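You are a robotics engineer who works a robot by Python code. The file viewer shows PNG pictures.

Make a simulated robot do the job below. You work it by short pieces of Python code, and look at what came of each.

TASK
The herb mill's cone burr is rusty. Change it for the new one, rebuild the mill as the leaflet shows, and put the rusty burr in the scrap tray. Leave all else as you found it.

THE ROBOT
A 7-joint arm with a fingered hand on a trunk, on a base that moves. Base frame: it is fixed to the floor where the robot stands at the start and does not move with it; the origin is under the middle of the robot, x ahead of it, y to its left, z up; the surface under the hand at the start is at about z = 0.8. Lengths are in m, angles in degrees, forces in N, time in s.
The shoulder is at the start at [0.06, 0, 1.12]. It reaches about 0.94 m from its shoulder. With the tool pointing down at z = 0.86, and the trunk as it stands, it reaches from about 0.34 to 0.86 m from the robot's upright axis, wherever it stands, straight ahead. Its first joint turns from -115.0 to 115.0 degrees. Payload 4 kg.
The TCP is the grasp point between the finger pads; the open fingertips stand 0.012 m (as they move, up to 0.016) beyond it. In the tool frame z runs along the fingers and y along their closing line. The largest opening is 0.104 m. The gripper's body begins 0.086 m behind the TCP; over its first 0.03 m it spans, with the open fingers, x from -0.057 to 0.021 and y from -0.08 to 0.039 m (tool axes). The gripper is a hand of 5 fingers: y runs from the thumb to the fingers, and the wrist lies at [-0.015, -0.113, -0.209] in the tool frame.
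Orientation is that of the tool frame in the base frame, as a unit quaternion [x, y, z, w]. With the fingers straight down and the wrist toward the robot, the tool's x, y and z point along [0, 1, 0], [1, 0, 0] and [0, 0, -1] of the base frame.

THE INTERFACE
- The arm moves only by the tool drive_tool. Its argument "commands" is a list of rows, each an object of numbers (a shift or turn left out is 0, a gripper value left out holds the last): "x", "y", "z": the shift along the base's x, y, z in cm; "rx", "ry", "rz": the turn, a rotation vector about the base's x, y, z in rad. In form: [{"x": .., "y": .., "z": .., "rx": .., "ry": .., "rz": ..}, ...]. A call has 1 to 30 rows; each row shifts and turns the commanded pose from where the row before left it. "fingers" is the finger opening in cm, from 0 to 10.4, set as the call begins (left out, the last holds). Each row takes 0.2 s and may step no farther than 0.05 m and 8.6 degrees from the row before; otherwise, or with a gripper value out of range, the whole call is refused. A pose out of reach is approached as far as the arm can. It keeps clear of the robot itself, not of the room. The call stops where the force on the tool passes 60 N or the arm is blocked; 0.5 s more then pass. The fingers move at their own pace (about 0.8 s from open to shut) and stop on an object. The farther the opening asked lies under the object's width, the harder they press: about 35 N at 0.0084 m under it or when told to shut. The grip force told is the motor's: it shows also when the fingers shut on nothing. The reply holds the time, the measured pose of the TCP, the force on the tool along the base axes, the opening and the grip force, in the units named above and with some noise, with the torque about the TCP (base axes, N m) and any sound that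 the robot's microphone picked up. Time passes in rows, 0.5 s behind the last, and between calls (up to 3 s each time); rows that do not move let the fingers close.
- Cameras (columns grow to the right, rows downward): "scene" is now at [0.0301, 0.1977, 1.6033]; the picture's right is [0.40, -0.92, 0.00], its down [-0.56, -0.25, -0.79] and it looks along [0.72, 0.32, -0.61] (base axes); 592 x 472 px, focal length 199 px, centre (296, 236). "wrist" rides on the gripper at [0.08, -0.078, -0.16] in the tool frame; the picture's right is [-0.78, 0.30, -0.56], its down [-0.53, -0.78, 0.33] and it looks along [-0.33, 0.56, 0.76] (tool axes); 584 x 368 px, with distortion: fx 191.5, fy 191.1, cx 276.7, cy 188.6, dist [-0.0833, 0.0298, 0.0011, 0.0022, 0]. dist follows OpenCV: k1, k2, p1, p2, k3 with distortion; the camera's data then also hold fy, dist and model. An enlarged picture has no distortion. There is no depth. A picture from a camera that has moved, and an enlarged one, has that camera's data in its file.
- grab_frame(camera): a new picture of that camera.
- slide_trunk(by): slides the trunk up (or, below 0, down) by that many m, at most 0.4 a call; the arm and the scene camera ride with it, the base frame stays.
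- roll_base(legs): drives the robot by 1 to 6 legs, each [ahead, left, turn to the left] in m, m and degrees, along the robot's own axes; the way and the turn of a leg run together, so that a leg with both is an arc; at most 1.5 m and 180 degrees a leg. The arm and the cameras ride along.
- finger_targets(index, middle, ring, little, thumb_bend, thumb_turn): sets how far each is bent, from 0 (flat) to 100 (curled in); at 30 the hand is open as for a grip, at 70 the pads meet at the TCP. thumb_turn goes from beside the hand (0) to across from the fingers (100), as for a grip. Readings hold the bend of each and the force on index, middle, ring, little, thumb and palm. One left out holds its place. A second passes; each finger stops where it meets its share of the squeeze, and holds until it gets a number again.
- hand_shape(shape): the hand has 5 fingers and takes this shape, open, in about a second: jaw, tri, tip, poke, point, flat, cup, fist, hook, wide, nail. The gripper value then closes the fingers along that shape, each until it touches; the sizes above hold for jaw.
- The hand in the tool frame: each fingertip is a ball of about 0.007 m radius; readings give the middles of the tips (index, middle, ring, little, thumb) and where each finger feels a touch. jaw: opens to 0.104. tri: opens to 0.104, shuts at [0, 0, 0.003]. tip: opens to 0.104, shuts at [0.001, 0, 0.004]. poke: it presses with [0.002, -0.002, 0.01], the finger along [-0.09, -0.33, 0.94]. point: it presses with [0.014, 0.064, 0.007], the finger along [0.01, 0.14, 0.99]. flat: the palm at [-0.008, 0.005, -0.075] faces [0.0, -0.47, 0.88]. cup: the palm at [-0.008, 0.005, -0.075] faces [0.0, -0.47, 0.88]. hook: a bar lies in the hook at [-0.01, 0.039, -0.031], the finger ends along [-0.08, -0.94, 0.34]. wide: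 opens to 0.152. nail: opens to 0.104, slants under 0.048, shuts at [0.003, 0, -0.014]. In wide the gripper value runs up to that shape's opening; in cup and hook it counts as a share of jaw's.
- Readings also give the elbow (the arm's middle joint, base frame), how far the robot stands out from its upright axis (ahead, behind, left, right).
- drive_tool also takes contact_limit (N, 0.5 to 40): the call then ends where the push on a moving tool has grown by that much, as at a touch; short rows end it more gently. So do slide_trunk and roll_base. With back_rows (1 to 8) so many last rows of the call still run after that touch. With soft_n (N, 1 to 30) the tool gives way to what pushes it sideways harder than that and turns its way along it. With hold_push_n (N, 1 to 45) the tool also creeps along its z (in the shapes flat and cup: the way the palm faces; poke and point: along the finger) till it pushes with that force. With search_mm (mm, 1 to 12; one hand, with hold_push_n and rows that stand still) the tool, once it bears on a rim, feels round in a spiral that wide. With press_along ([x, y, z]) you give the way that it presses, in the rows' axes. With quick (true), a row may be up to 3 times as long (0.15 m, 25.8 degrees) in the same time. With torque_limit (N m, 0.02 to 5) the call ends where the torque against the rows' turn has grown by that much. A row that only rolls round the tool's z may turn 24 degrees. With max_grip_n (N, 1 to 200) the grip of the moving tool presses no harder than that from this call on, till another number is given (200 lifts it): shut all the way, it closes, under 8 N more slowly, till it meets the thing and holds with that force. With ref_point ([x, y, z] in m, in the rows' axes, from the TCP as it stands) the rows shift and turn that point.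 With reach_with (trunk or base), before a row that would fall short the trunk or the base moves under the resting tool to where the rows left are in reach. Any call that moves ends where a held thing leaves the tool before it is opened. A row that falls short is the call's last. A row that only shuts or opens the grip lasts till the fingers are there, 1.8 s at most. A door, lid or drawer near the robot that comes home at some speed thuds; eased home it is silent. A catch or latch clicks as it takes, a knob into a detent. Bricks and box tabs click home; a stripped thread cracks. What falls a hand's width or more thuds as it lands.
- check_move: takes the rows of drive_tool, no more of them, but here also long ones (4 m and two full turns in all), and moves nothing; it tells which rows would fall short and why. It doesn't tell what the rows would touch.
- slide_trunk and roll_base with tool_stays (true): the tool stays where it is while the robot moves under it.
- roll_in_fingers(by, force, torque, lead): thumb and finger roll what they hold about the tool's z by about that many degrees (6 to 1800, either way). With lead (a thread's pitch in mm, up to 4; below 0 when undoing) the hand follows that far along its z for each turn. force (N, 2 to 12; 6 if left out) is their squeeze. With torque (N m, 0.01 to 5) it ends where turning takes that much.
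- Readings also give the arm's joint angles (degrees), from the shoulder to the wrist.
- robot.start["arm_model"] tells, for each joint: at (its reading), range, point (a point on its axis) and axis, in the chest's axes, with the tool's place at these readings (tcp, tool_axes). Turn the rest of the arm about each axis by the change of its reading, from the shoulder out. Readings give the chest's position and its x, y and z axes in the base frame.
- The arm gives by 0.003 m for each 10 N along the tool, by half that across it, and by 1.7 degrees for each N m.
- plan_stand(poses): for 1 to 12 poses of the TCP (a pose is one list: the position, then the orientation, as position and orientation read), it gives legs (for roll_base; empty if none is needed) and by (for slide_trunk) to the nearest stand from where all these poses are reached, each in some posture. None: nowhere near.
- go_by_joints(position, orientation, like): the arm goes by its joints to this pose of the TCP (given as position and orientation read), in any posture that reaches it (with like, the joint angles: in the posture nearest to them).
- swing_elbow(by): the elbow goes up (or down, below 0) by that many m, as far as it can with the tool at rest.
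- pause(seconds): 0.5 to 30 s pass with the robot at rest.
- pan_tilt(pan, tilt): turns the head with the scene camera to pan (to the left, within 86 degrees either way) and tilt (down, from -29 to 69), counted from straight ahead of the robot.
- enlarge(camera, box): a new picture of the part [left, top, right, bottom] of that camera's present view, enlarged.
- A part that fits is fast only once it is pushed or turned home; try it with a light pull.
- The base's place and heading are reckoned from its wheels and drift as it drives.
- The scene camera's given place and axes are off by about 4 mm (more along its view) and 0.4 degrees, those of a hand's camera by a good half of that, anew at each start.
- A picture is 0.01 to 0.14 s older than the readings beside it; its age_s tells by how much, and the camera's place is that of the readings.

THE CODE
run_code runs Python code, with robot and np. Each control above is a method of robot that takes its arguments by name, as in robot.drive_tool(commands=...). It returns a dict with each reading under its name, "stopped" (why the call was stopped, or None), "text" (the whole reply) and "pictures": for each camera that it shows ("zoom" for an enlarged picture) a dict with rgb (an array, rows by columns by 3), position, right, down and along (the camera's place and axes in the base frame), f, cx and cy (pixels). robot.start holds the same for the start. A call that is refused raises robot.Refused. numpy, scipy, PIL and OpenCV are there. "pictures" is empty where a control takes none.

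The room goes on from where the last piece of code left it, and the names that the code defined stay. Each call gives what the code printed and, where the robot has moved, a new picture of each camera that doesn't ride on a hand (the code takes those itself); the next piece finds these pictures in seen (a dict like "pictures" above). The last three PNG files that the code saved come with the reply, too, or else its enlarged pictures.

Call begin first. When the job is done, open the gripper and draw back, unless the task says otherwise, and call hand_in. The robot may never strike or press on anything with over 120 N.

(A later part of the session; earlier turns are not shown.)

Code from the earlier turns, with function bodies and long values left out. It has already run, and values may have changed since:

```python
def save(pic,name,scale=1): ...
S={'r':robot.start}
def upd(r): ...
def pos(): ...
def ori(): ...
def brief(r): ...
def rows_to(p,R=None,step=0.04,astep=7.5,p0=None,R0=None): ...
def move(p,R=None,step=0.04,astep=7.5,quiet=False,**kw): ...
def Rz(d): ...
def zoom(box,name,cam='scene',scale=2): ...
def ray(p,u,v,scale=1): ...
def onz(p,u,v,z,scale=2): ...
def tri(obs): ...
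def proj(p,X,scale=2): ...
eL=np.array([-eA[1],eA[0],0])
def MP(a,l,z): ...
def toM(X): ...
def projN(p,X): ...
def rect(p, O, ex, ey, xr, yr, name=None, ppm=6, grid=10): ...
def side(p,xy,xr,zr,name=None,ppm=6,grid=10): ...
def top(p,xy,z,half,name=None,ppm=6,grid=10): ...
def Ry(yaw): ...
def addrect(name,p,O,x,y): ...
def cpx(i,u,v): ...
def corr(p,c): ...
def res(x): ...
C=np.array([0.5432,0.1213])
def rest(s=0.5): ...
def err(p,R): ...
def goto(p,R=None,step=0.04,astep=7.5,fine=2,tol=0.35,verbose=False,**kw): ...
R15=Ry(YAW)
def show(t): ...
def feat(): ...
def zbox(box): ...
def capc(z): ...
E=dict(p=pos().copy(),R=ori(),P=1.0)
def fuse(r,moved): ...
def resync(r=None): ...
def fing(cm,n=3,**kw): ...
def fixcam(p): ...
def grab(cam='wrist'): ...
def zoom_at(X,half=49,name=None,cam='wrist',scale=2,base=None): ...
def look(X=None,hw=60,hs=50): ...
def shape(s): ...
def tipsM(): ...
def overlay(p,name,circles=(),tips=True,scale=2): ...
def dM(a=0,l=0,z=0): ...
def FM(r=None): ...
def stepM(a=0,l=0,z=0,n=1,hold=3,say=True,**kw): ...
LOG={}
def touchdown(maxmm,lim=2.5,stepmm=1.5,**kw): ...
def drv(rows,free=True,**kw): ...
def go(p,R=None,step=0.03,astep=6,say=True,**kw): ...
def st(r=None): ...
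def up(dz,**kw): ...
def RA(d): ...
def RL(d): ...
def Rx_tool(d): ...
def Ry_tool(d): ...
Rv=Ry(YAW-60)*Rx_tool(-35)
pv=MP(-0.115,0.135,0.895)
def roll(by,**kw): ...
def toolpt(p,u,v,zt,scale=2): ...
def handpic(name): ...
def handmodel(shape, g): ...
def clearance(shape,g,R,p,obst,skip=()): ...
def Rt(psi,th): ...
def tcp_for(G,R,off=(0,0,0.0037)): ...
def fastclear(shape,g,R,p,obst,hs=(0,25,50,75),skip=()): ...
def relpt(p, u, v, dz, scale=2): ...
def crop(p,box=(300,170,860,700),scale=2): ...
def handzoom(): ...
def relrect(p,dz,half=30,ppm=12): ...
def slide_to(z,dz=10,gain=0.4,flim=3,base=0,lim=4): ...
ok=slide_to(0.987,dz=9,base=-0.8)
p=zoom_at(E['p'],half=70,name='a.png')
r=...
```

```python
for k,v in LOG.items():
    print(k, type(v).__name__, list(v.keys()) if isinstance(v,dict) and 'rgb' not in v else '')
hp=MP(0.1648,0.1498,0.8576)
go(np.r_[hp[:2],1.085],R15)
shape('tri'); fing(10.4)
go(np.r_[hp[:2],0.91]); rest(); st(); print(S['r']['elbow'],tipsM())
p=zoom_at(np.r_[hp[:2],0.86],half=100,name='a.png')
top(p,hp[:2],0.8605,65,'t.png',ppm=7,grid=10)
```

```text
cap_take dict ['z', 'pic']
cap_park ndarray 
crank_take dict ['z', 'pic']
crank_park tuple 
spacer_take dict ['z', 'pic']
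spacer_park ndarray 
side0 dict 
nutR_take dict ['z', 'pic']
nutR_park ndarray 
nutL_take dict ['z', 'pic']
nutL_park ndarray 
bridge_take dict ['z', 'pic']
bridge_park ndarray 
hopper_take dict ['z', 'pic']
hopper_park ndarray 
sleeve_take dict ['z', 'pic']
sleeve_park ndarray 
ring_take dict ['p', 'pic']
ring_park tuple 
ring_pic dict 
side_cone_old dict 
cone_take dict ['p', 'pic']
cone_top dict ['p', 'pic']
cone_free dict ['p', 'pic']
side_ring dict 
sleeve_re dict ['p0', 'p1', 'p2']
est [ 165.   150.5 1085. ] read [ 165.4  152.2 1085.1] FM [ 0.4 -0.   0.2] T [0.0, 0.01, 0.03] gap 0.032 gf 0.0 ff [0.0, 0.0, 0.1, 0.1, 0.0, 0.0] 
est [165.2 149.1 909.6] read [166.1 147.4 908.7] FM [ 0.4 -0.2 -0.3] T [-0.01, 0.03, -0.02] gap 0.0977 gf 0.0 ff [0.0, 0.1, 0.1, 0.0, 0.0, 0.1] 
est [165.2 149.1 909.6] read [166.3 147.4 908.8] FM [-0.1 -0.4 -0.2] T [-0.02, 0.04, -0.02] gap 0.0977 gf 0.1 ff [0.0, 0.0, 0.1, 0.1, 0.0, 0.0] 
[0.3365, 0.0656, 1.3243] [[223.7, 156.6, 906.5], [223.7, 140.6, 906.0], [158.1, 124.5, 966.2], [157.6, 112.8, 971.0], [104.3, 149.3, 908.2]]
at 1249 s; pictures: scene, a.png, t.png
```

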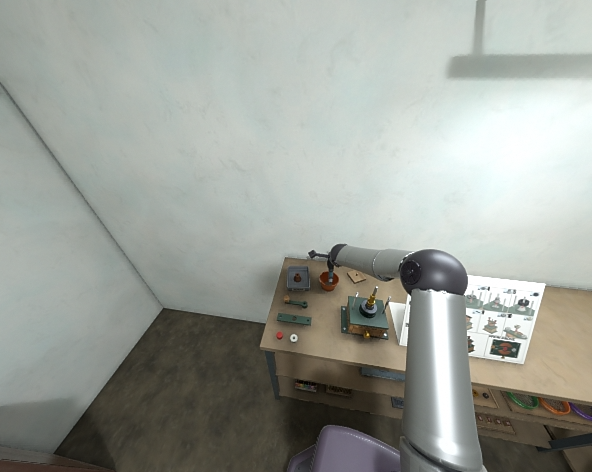

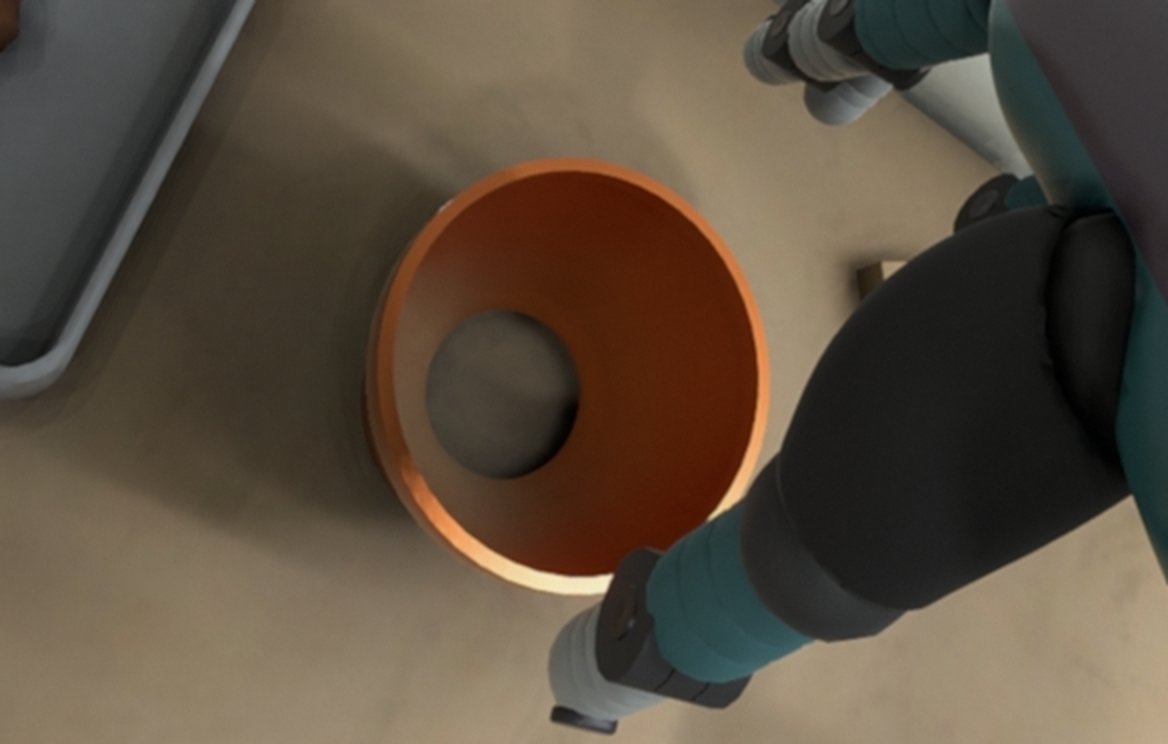

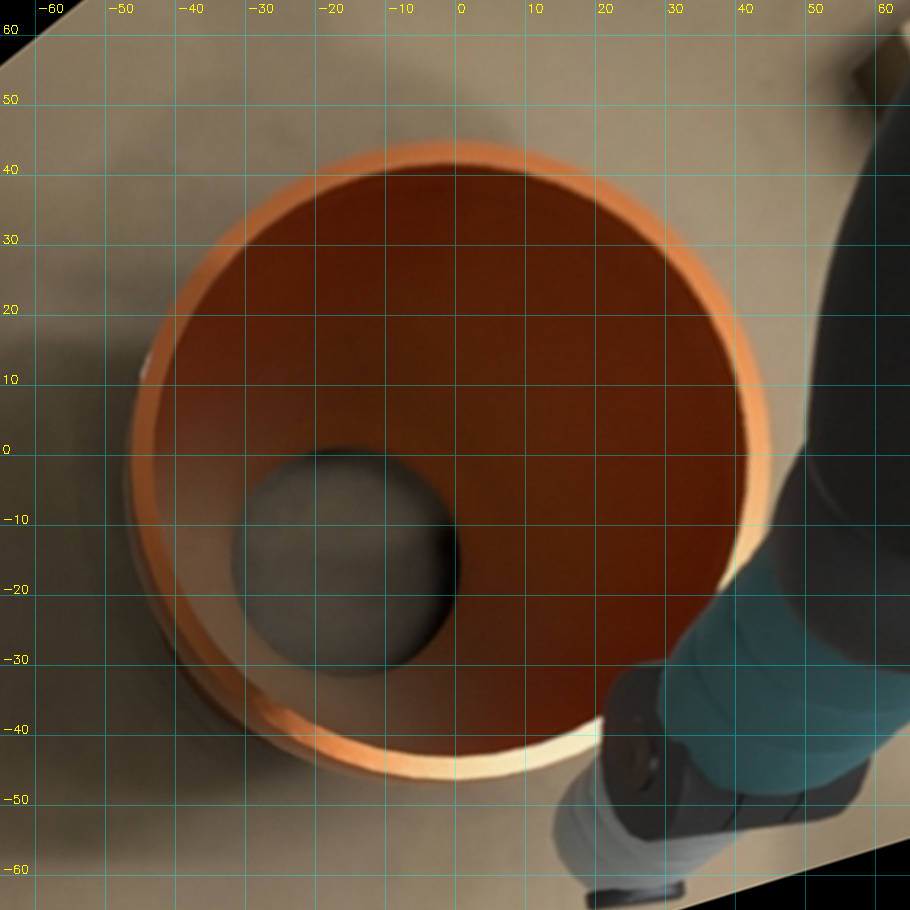

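```python
r=go(MP(0.1648,0.1504,0.875),step=0.01,contact_limit=3)
r=go(MP(0.1648,0.1504,0.8576),step=0.004,contact_limit=3); rest(); st()
p0=zoom_at(E['p'],half=100,name='a.png')
if not r['stopped']:
    fing(0,n=6,max_grip_n=12); st(); print(tipsM())
    stepM(z=12,n=4,hold=4)
    p2=zoom_at(E['p'],half=100,name='b.png')
    top(p2,E['p'][:2],E['p'][2]+0.003,65,'t.png',ppm=7,grid=10)
    LOG['hopper_re']=dict(p0=p0,p2=p2)
```

```text
est [164.6 150.3 875.1] read [163.9 150.1 875.4] FM [-1.2  0.2  0.2] T [0.02, 0.0, 0.0] gap 0.0977 gf 0.1 ff [0.0, 0.1, 0.0, 0.1, 0.0, 0.0] 
est [164.4 150.5 857.7] read [162.7 150.8 857.9] FM [-1.1  0.2 -0.1] T [-0.01, 0.0, -0.01] gap 0.0977 gf 0.0 ff [0.1, 0.1, 0.0, 0.0, 0.0, 0.0] 
est [164.4 150.5 857.7] read [164.2 150.3 858.3] FM [ 0.1  0.3 -0.3] T [-0.01, -0.03, 0.0] gap 0.0977 gf 0.1 ff [0.0, 0.0, 0.0, 0.0, 0.0, 0.1] 
est [164.4 150.5 857.7] read [164.1 150.3 858.3] FM [0.1 0.2 0.1] T [0.01, -0.04, 0.0] gap 0.0897 gf 12.1 ff [3.2, 7.1, 0.0, 0.1, 10.6, 0.0] 
[[214.9, 160.0, 852.4], [214.3, 141.8, 853.3], [158.0, 125.4, 920.1], [156.4, 114.8, 925.6], [114.6, 150.4, 855.4]]
est [164.4 150.5 869.7] read [164.1 150.3 869.7] FM [-0.  -0.  -1.3] T [0.0, -0.03, 0.0] gap 0.0897 ff [3.2, 6.9, 0.0, 0.0, 10.4, 0.1]  []
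at 1259 s; pictures: scene, a.png, b.png, t.png
```

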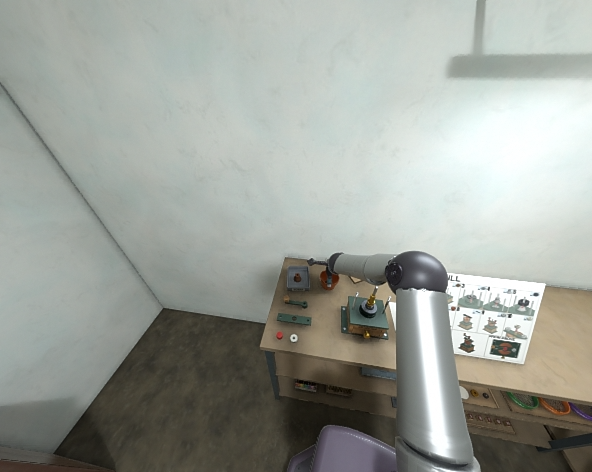

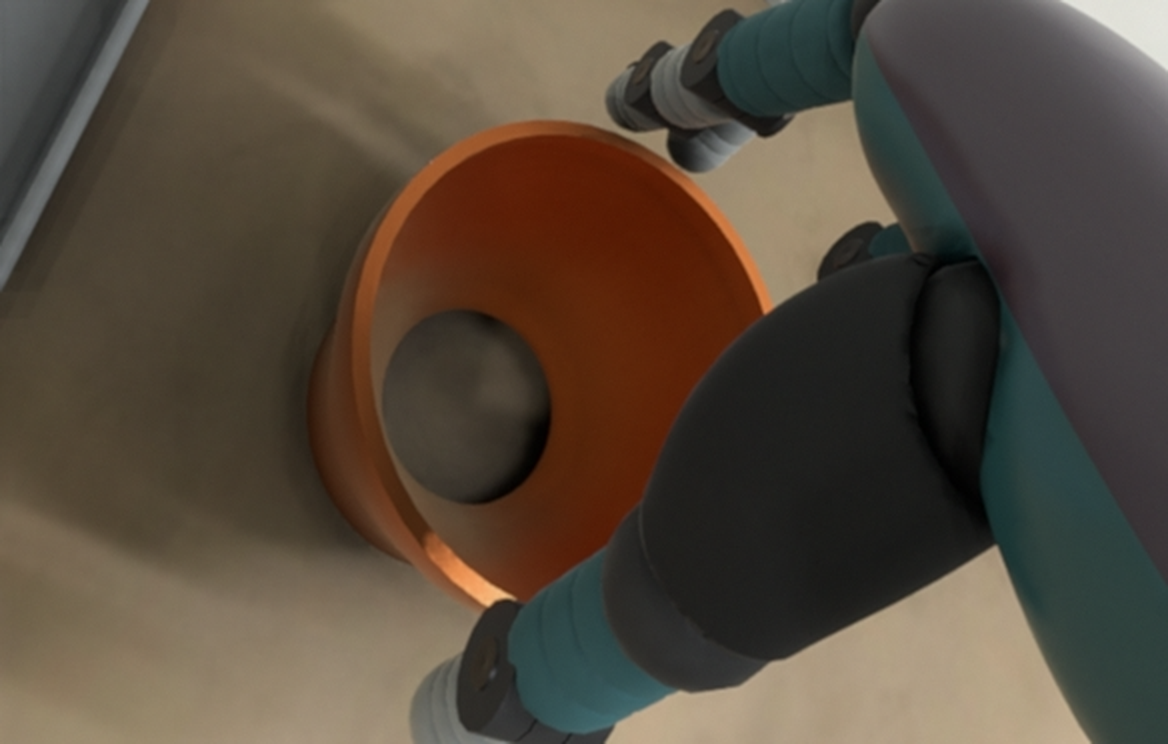

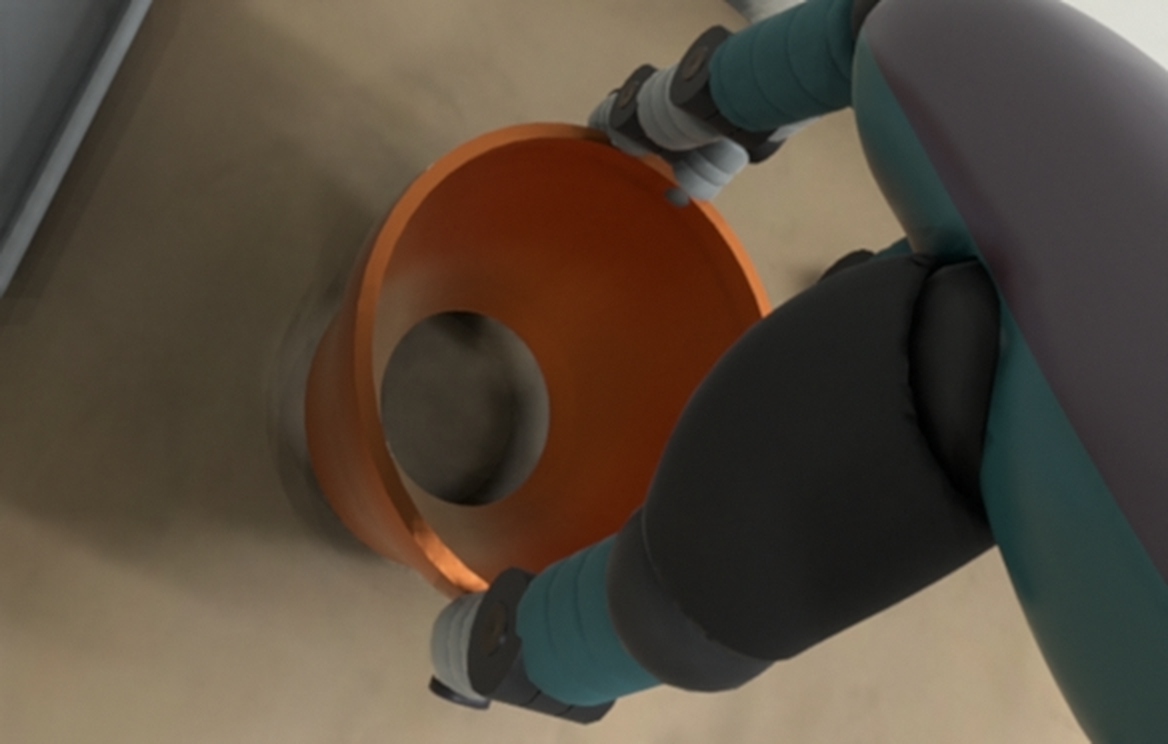

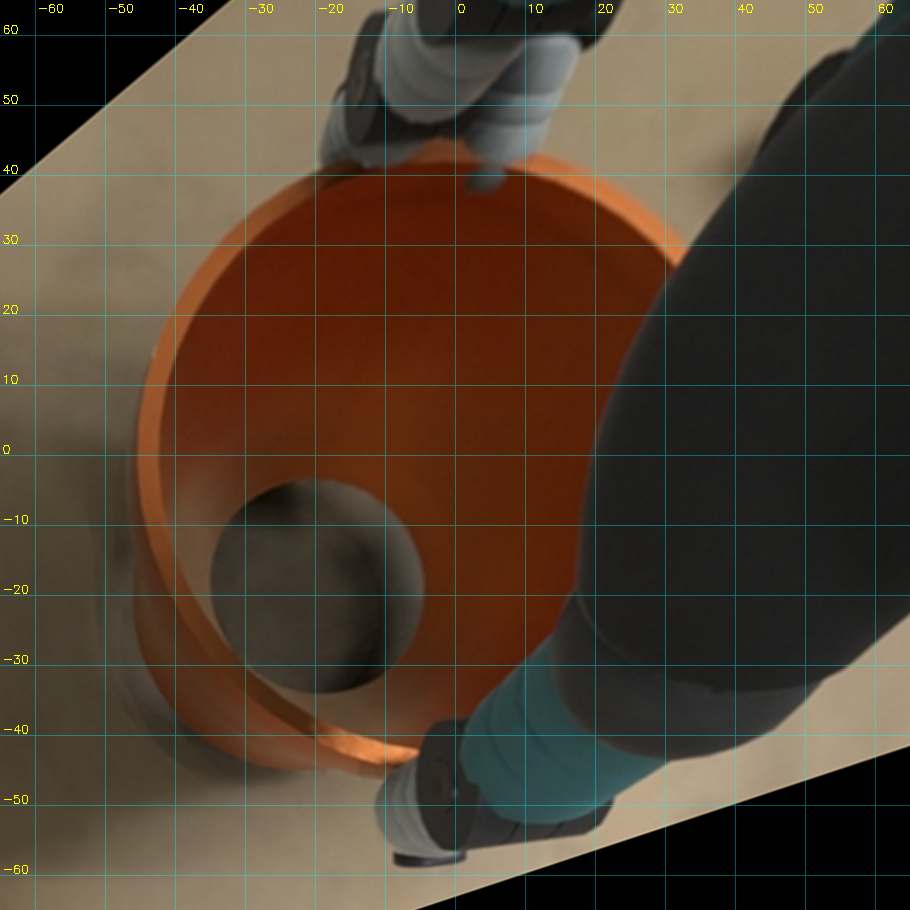

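```python
go(np.r_[E['p'][:2],1.12],step=0.02)
go(MP(0.0004,-0.0002,1.12),step=0.015); rest(); st(); print(S['r']['elbow'])
r=go(MP(0.0004,-0.0002,1.075),step=0.008,contact_limit=3); rest(); st()
p=zoom_at(E['p']-[0,0,0.03],half=100)
overlay(p,'a.png',[(MP(0,0,1.035),0.004),(MP(0,0,E['p'][2]+0.003),0.0455),(MP(0,0,E['p'][2]-0.046),0.020)],tips=False)
q=LOG['hopper_take']['pic']; print(toM(q['tcp']),LOG['hopper_take']['z'])
overlay(q,'b.png',[(MP(0,0,1.035),0.004),(MP(0,0,q['tcp'][2]+0.003),0.0455),(MP(0,0,q['tcp'][2]-0.046),0.020)],tips=False)
```

```text
est [ 164.4  150.6 1120.4] read [ 164.5  150.8 1121.5] FM [-0.2  0.2 -1.1] T [-0.02, -0.03, -0.03] gap 0.0897 gf 12.1 ff [3.7, 7.2, 0.0, 0.1, 10.2, 0.1] 
est [   0.7   -0.5 1120. ] read [   1.5   -1.1 1120. ] FM [-0.1  0.2 -1.2] T [0.03, 0.02, 0.01] gap 0.089 gf 11.9 ff [3.2, 6.8, 0.0, 0.0, 9.8, 0.1] 
est [   0.7   -0.5 1120. ] read [   1.5   -1.1 1120. ] FM [-0.1  0.  -1. ] T [0.01, -0.01, -0.01] gap 0.089 gf 11.7 ff [3.2, 6.8, 0.0, 0.0, 9.8, 0.0] 
[0.1277, -0.0533, 1.4594]
est [   0.3   -0.5 1075.4] read [  -0.2   -1.6 1076.6] FM [-0.6  0.3 -1.2] T [-0.01, 0.01, -0.03] gap 0.0905 gf 12.7 ff [3.4, 6.7, 0.1, 0.0, 9.8, 0.1] 
est [   0.3   -0.5 1075.4] read [  -0.6   -1.5 1076.5] FM [ 0.1  0.1 -1.3] T [-0.02, -0.02, 0.04] gap 0.0905 gf 11.7 ff [3.3, 6.7, 0.0, 0.0, 9.7, 0.0] 
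[-0.     -0.0006  0.9898] 0.9666
at 1270 s; pictures: scene, a.png, b.png
```

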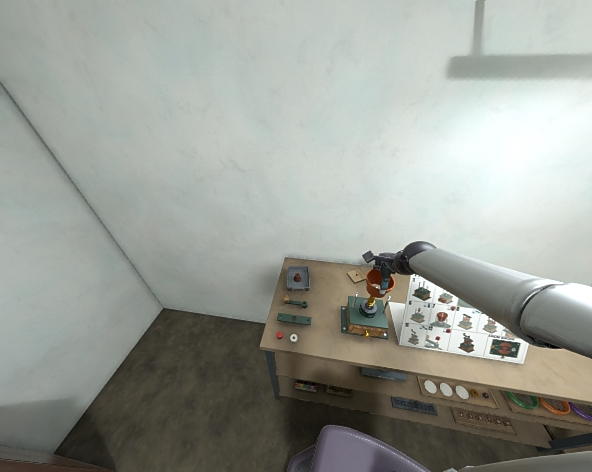

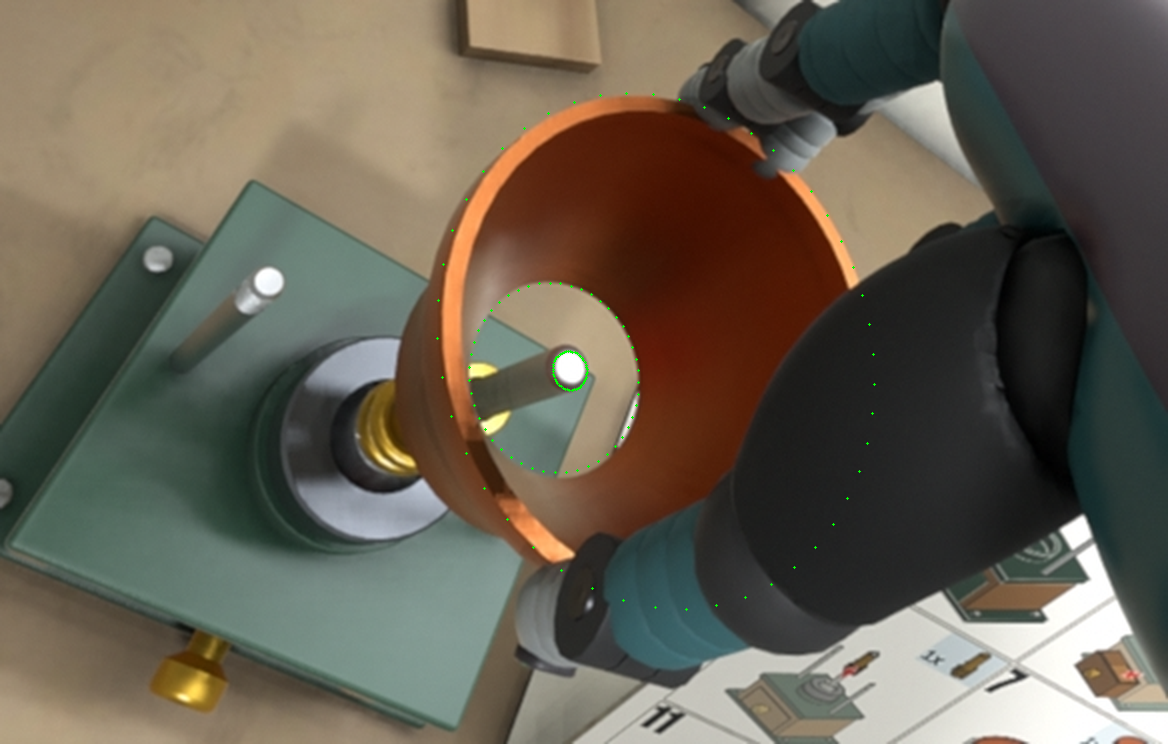

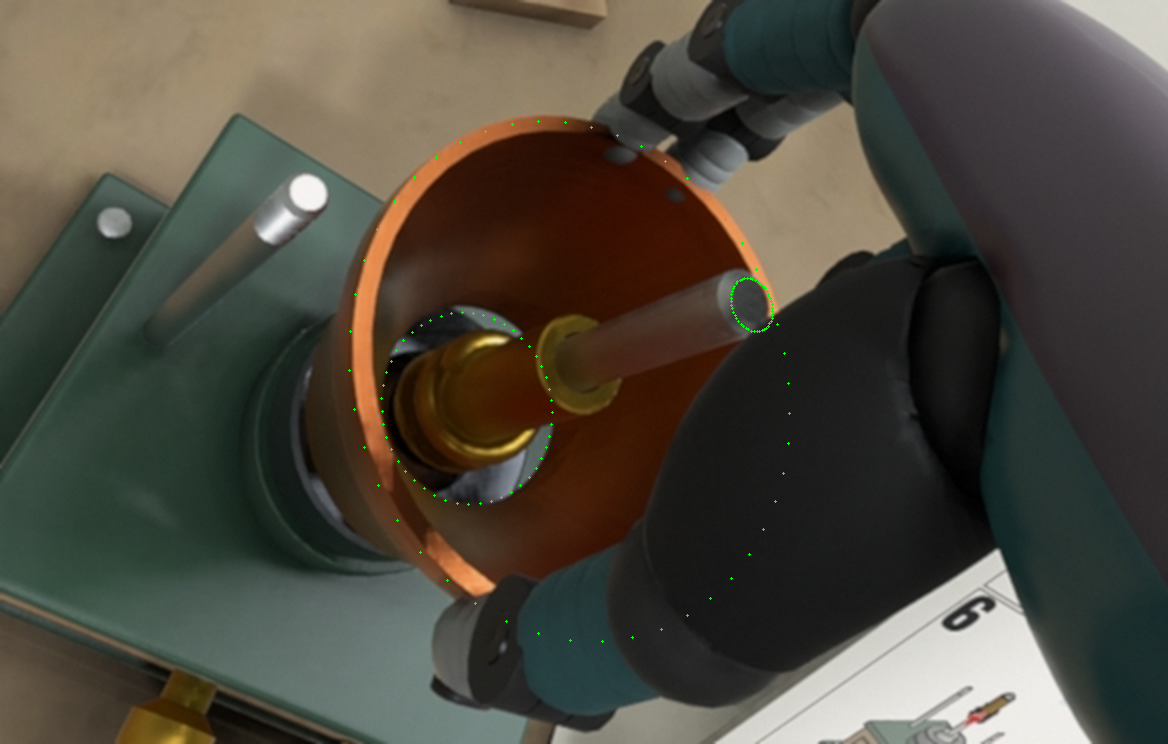

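```python
r=go(MP(0.0005,-0.0003,0.982),step=0.008,contact_limit=3); rest(); st()
p=zoom_at(E['p']-[0,0,0.03],half=100)
overlay(p,'a.png',[(MP(0,0,1.035),0.004),(MP(0,0,E['p'][2]+0.003),0.0455),(MP(0,0,E['p'][2]-0.046),0.020)],tips=False)
if not r['stopped']:
    for i in range(14):
        f=FM(); c=np.clip(np.where(abs(f[:2])>0.7,f[:2]*0.3,0),-0.5,0.5)
        r=stepM(a=c[0],l=c[1],z=-1.5 if E['p'][2]>0.969 else -1.0,hold=4)
        if FM()[2]>1.2: break
p=zoom_at(E['p']-[0,0,0.03],half=100,name='b.png')
```

```text
est [  0.   -0.9 982.3] read [ -1.7  -2.8 983.4] FM [ 0.4 -0.  -2.1] T [0.02, 0.0, -0.01] gap 0.0901 gf 12.1 ff [3.1, 6.9, 0.1, 0.1, 9.6, 0.0] 
est [  0.   -0.9 982.3] read [ -1.8  -2.6 983.1] FM [-0.2  0.2 -1.3] T [0.0, -0.04, 0.0] gap 0.0897 gf 11.8 ff [3.2, 6.9, 0.0, 0.1, 9.8, 0.0] 
est [  0.   -0.9 980.8] read [ -1.8  -2.5 981.1] FM [-0.1  0.2 -1.5] T [0.0, 0.0, -0.01] gap 0.0897 ff [3.1, 7.3, 0.0, 0.0, 10.1, 0.0]  []
est [  0.   -0.9 979.3] read [ -0.7  -3.3 980.5] FM [-0. -0. -1.] T [0.0, 0.05, -0.05] gap 0.0897 ff [3.3, 7.2, 0.1, 0.1, 10.1, 0.0]  []
est [  0.   -0.9 977.8] read [ -1.1  -1.1 977.6] FM [ 0.2 -0.1 -1. ] T [0.0, 0.01, 0.01] gap 0.0897 ff [3.2, 7.2, 0.1, 0.0, 10.1, 0.0]  []
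est [  0.   -0.9 976.3] read [ -0.2  -1.7 977. ] FM [-0.   0.1 -1.1] T [0.0, 0.01, 0.01] gap 0.0897 ff [3.1, 7.1, 0.1, 0.0, 10.1, 0.1]  []
est [  0.   -0.9 974.8] read [ -0.2  -1.1 975. ] FM [ 0.1  0.1 -1.2] T [0.0, -0.03, 0.04] gap 0.0897 ff [3.3, 7.2, 0.0, 0.0, 10.2, 0.0]  []
est [  0.   -0.9 973.3] read [ -0.1  -1.8 973.3] FM [-0.1  0.3 -1. ] T [0.01, 0.01, 0.02] gap 0.0897 ff [3.5, 7.1, 0.1, 0.1, 10.1, 0.0]  []
est [  0.   -0.9 971.8] read [ -1.3  -1.3 972. ] FM [-0.  -0.1 -1.4] T [-0.01, 0.02, -0.03] gap 0.0897 ff [3.4, 7.1, 0.1, 0.0, 10.1, 0.1]  []
est [  0.   -0.9 970.3] read [ -0.7  -1.5 970.6] FM [-0.2 -0.3 -1.2] T [0.01, -0.01, -0.01] gap 0.0893 ff [3.3, 7.2, 0.1, 0.0, 9.9, 0.0]  []
est [  0.   -0.9 968.8] read [ -0.9  -0.5 969.6] FM [-0.1  0.2  0. ] T [-0.03, -0.01, -0.02] gap 0.0893 ff [3.2, 6.9, 0.0, 0.0, 10.2, 0.0]  []
est [  0.   -0.9 967.8] read [ -0.2  -1.2 969.4] FM [-0.3  0.8  2.8] T [0.04, -0.05, -0.02] gap 0.0893 ff [3.6, 7.0, 0.0, 0.0, 10.1, 0.0]  []
at 1286 s; pictures: scene, a.png, b.png
```

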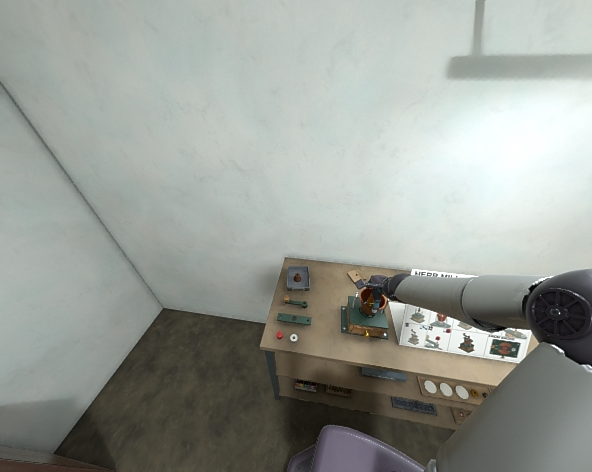

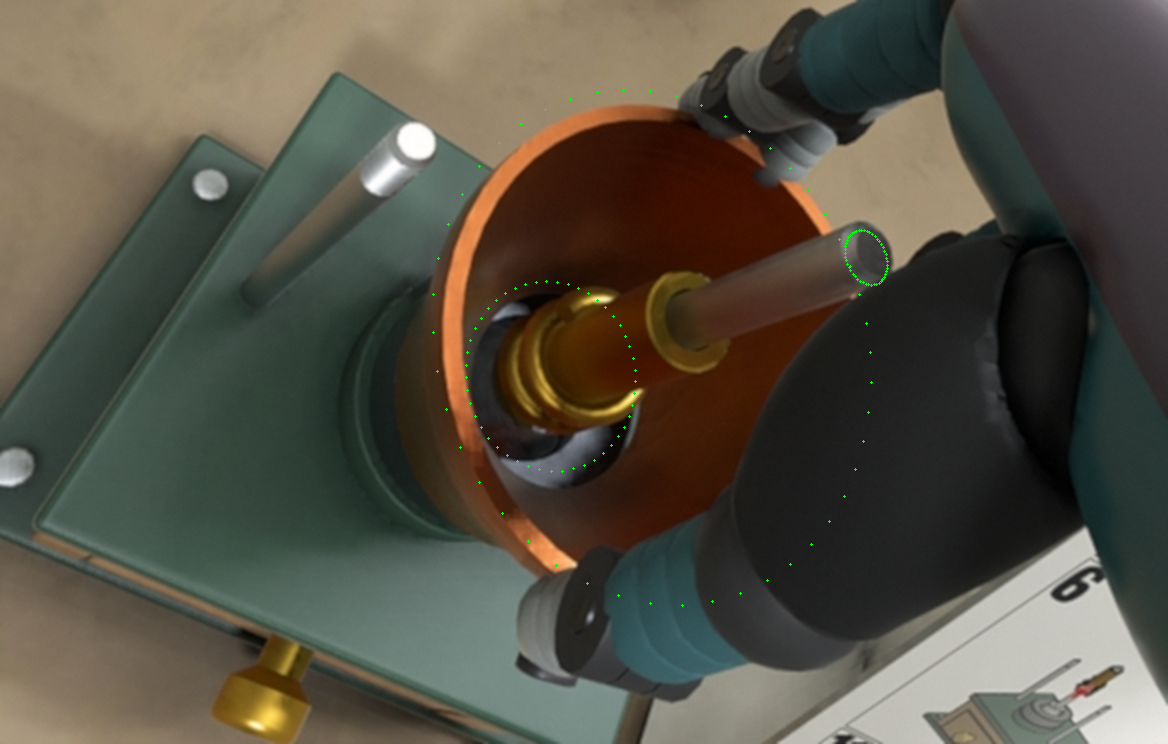

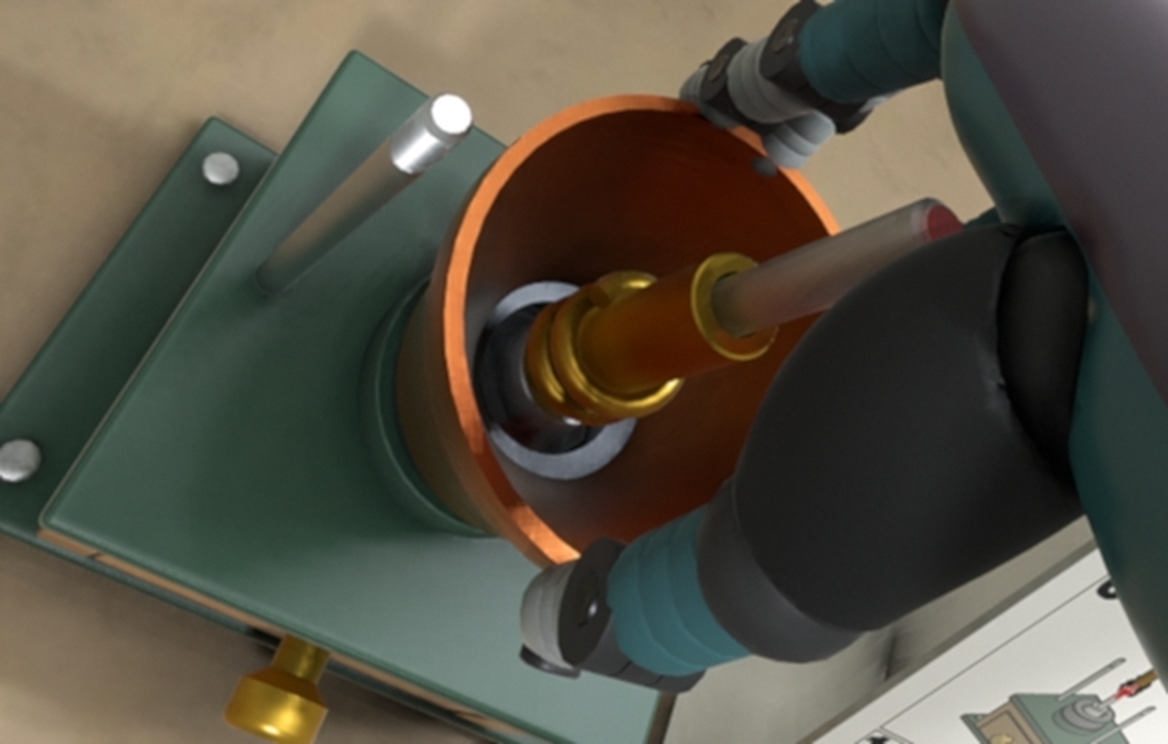

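```python
print(S['r']['elbow'])
stepM(z=0.7,hold=2)
fing(10.4,n=5); st()
p=zoom_at(E['p']-[0,0,0.03],half=100,name='b.png')
r=go(E['p']+[0,0,0.03],step=0.005,contact_limit=3)
if not r['stopped']:
    r=go(np.r_[E['p'][:2],1.09],step=0.01,contact_limit=3)
print(S['r']['elbow'])
if not r['stopped']:
    fing(4.0)
    go(MP(-0.115,0.135,1.09),Rv); print(S['r']['elbow']); go(pv); rest()
    p=zoom_at(MP(0,0,0.955),half=90)
    side(p,C,(-80,80),(870,1050),'s1.png',ppm=6,grid=10)
    LOG['side_hopper']=p
```

```text
[0.2068, -0.0212, 1.4367]
est [  0.   -0.9 968.5] read [ -0.2  -1.2 969.4] FM [-0.2  0.6  2.3] T [0.03, -0.1, -0.03] gap 0.0893 ff [3.6, 7.1, 0.0, 0.0, 10.1, 0.0]  []
est [  0.   -0.9 968.5] read [ -0.4  -1.6 968.5] FM [0.  0.2 0.2] T [0.0, -0.02, -0.01] gap 0.0976 gf 0.0 ff [0.0, 0.0, 0.0, 0.0, 0.0, 0.1] 
est [ -0.2  -0.8 998.5] read [ -0.7  -0.6 998.4] FM [ 0.2  0.3 -0.4] T [-0.02, -0.01, -0.01] gap 0.0976 gf 0.2 ff [0.0, 0.0, 0.0, 0.2, 0.0, 0.0] 
est [   0.    -1.3 1090. ] read [   0.7   -2.8 1090.2] FM [ 0.2  0.5 -0.1] T [-0.02, -0.01, 0.0] gap 0.0976 gf 0.0 ff [0.1, 0.0, 0.1, 0.0, 0.1, 0.1] 
[0.1384, -0.0509, 1.4551]
est [-114.8  135.2 1090.1] read [-114.3  135.7 1090.2] FM [0.  0.1 0.3] T [-0.01, 0.02, -0.03] gap 0.0398 gf 0.0 ff [0.0, 0.1, 0.0, 0.0, 0.0, 0.0] 
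[0.1927, 0.0912, 1.4271]
est [-115.   135.   894.9] read [-115.   134.9  894.7] FM [ 0.5  0.2 -0.6] T [0.02, -0.01, 0.01] gap 0.0398 gf 0.1 ff [0.0, 0.1, 0.0, 0.0, 0.0, 0.0]
at 1309 s; pictures: scene, b.png, s1.png
```

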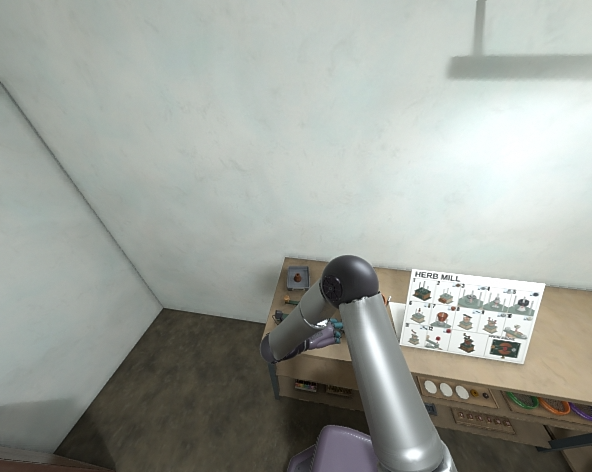

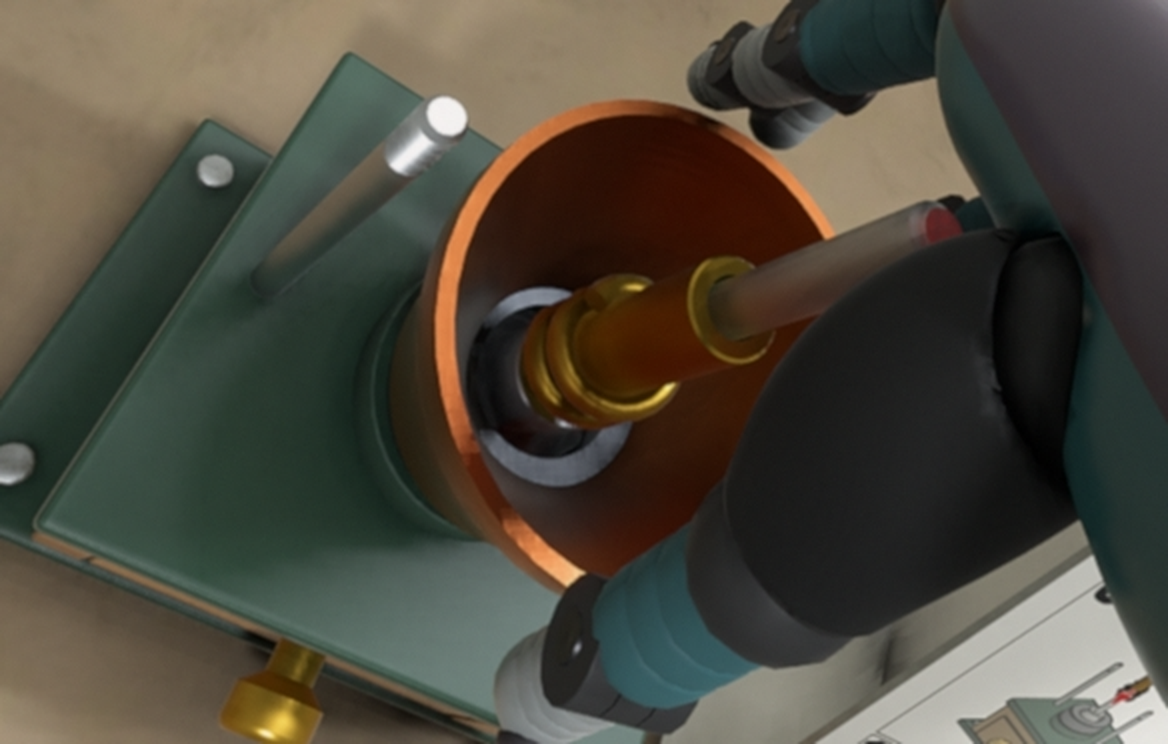

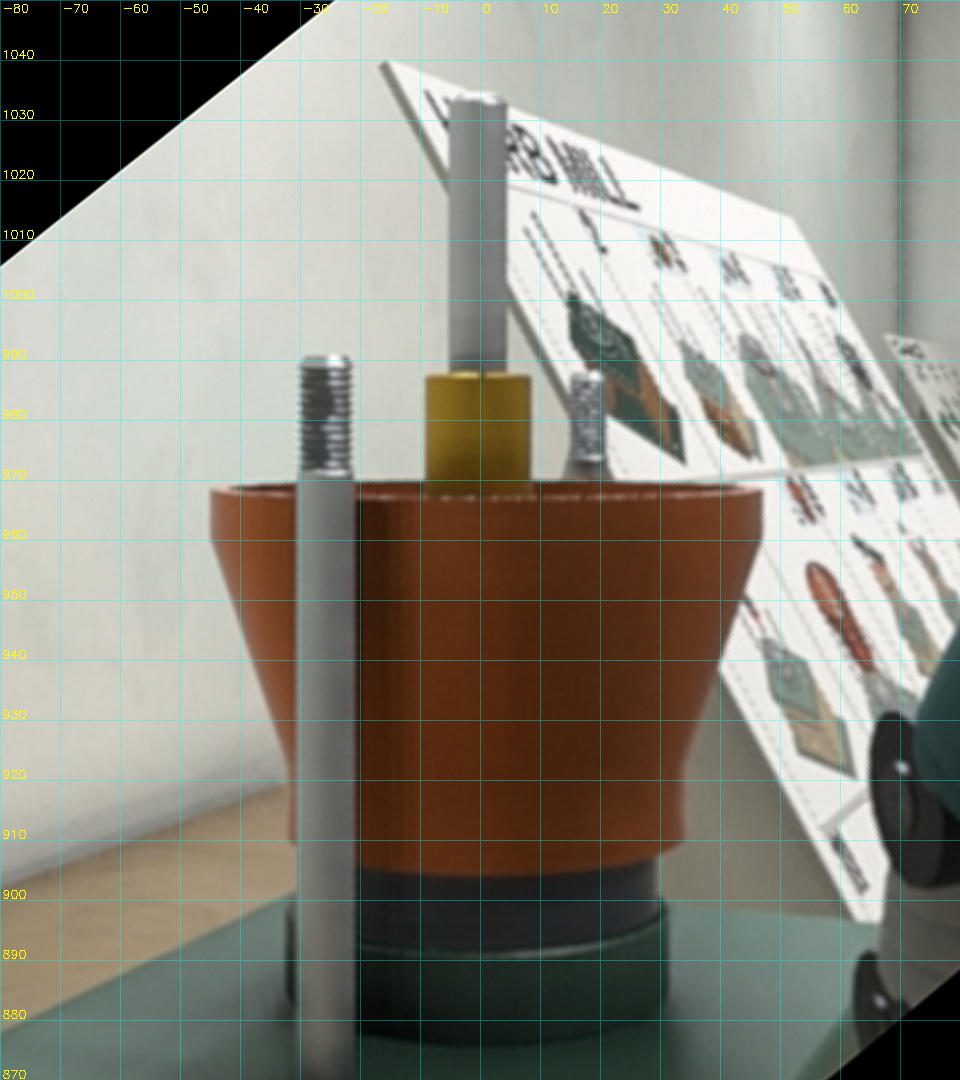

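```python
go(MP(-0.115,0.135,1.05))
go(MP(-0.0395,0.2841,1.0),R15)
fing(5.0)
go(MP(-0.0395,0.2841,0.875)); rest(); st(); print(S['r']['elbow'],tipsM())
p=zoom_at(MP(-0.041,0.284,0.824),half=110,name='a.png')
top(p,MP(-0.041,0.284,0)[:2],0.824,85,'t.png',ppm=6,grid=10)
```

```text
est [-115.3  135.3 1049.8] read [-116.1  136.3 1049.4] FM [-0.1  0.2  0.2] T [-0.02, 0.01, 0.03] gap 0.0398 gf 0.2 ff [0.0, 0.0, 0.1, 0.0, 0.0, 0.1] 
est [-39.6 284.  999.9] read [-39.9 283.8 999.5] FM [-0.1  0.4  0.1] T [0.01, 0.0, 0.01] gap 0.0398 gf 0.1 ff [0.0, 0.0, 0.0, 0.1, 0.0, 0.0] 
est [-39.3 284.2 874.3] read [-38.6 284.5 872.4] FM [ 0.5  0.  -0.3] T [0.0, 0.02, 0.03] gap 0.0498 gf 0.0 ff [0.0, 0.0, 0.0, 0.0, 0.0, 0.1] 
est [-39.3 284.2 874.3] read [-38.5 284.5 872.4] FM [ 0.2 -0.1  0.3] T [-0.04, -0.02, 0.03] gap 0.0498 gf 0.0 ff [0.0, 0.1, 0.1, 0.0, 0.0, 0.1] 
[0.298, 0.1082, 1.3513] [[-7.4, 292.2, 870.3], [-7.5, 274.7, 870.3], [-46.4, 258.9, 929.9], [-47.7, 247.0, 936.5], [-72.8, 284.1, 871.5]]
at 1317 s; pictures: scene, a.png, t.png
```

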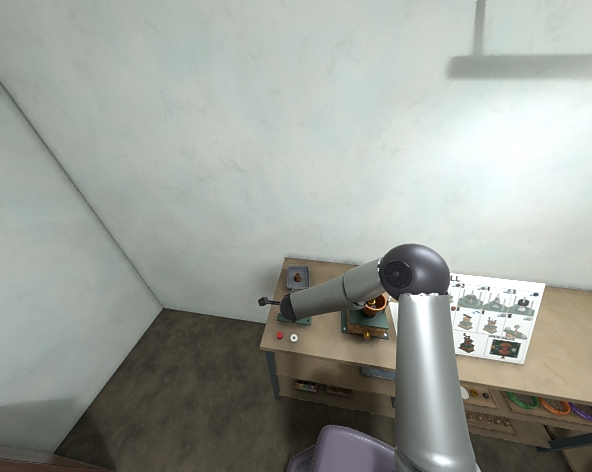

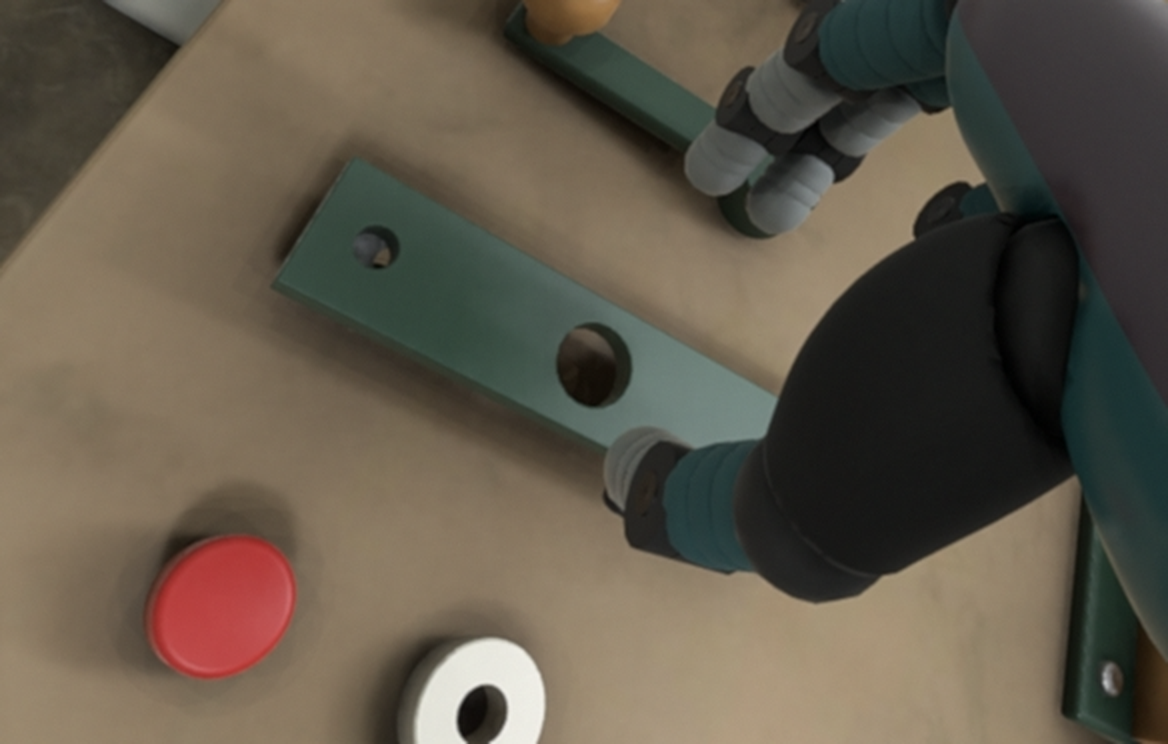

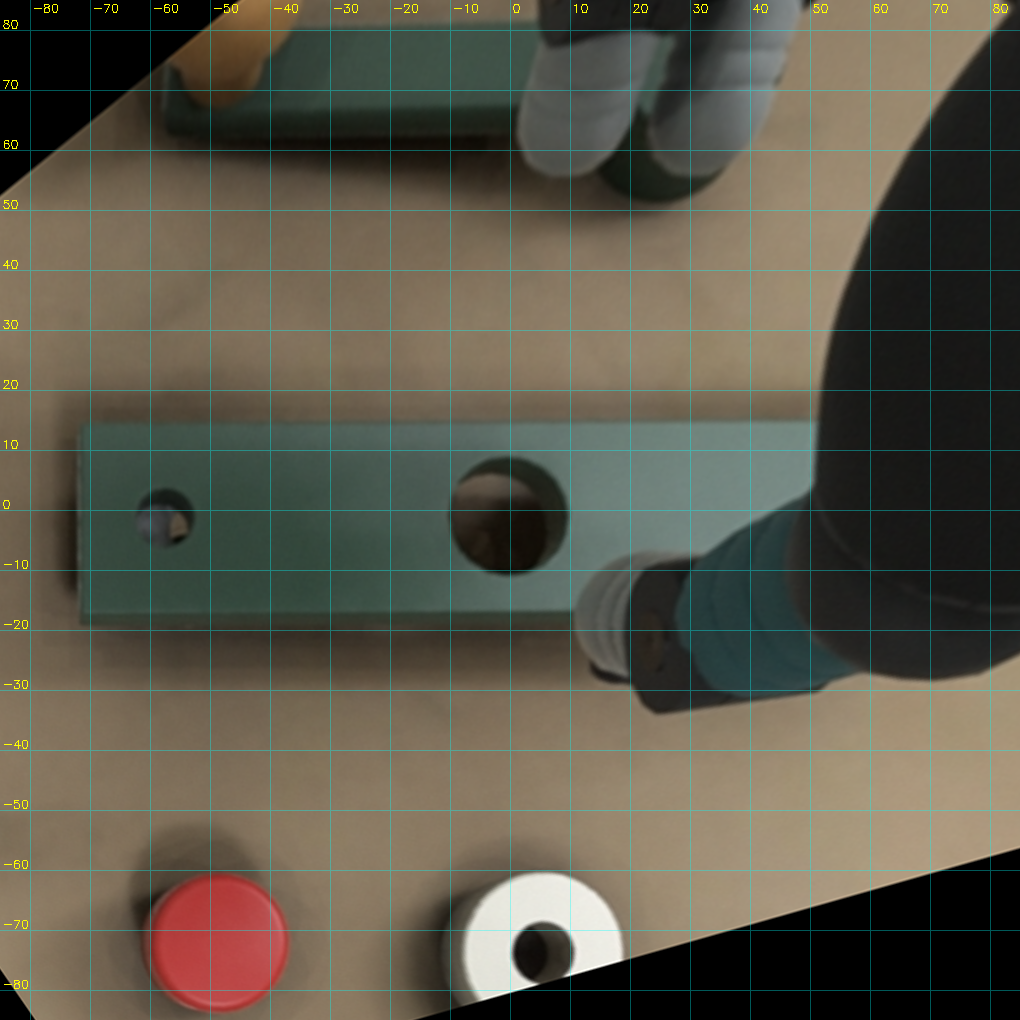

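```python
r=go(MP(-0.0408,0.2843,0.8246),step=0.006,contact_limit=3); rest(); st(); print(tipsM())
p0=zoom_at(E['p']+0.015*eL,half=100)
top(p0,E['p'][:2],0.824,85,'t0.png',ppm=6,grid=10)
if not r['stopped']:
    fing(3.8); fing(0,n=6,max_grip_n=14); st(); print(tipsM())
    stepM(z=12,n=4,hold=4)
    p2=zoom_at(E['p']+0.015*eL,half=100,name='b.png')
    top(p2,E['p'][:2],0.836,85,'t.png',ppm=6,grid=10)
    LOG['bridge_re']=dict(p0=p0,p2=p2)
```

```text
est [-40.8 284.1 824.7] read [-40.7 283.6 825.2] FM [-0.   0.3  0.1] T [0.04, 0.01, 0.0] gap 0.0498 gf 0.0 ff [0.0, 0.0, 0.0, 0.0, 0.0, 0.0] 
est [-40.8 284.1 824.7] read [-40.9 283.7 825. ] FM [-0.   0.2  0.4] T [-0.03, -0.04, 0.02] gap 0.0498 gf 0.1 ff [0.0, 0.0, 0.0, 0.1, 0.0, 0.1] 
[[-8.9, 292.1, 820.7], [-9.0, 274.6, 820.7], [-47.9, 258.9, 880.3], [-49.2, 247.0, 886.9], [-74.3, 284.1, 821.9]]
est [-40.8 284.1 824.7] read [-40.8 283.6 824.9] FM [-0.   0.1  0.2] T [-0.02, -0.02, 0.0] gap 0.0273 gf 14.2 ff [7.0, 6.5, 0.0, 0.0, 13.4, 0.0] 
[[-20.3, 293.3, 820.7], [-20.8, 275.3, 820.9], [-45.4, 259.3, 889.9], [-47.4, 247.8, 894.6], [-62.8, 285.0, 821.2]]
est [-40.8 284.1 836.7] read [-40.1 283.  836.4] FM [-0.2 -0.3 -0.9] T [-0.03, 0.04, -0.02] gap 0.027 ff [7.0, 6.5, 0.0, 0.1, 13.3, 0.0]  []
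at 1325 s; pictures: scene, t0.png, b.png, t.png
```

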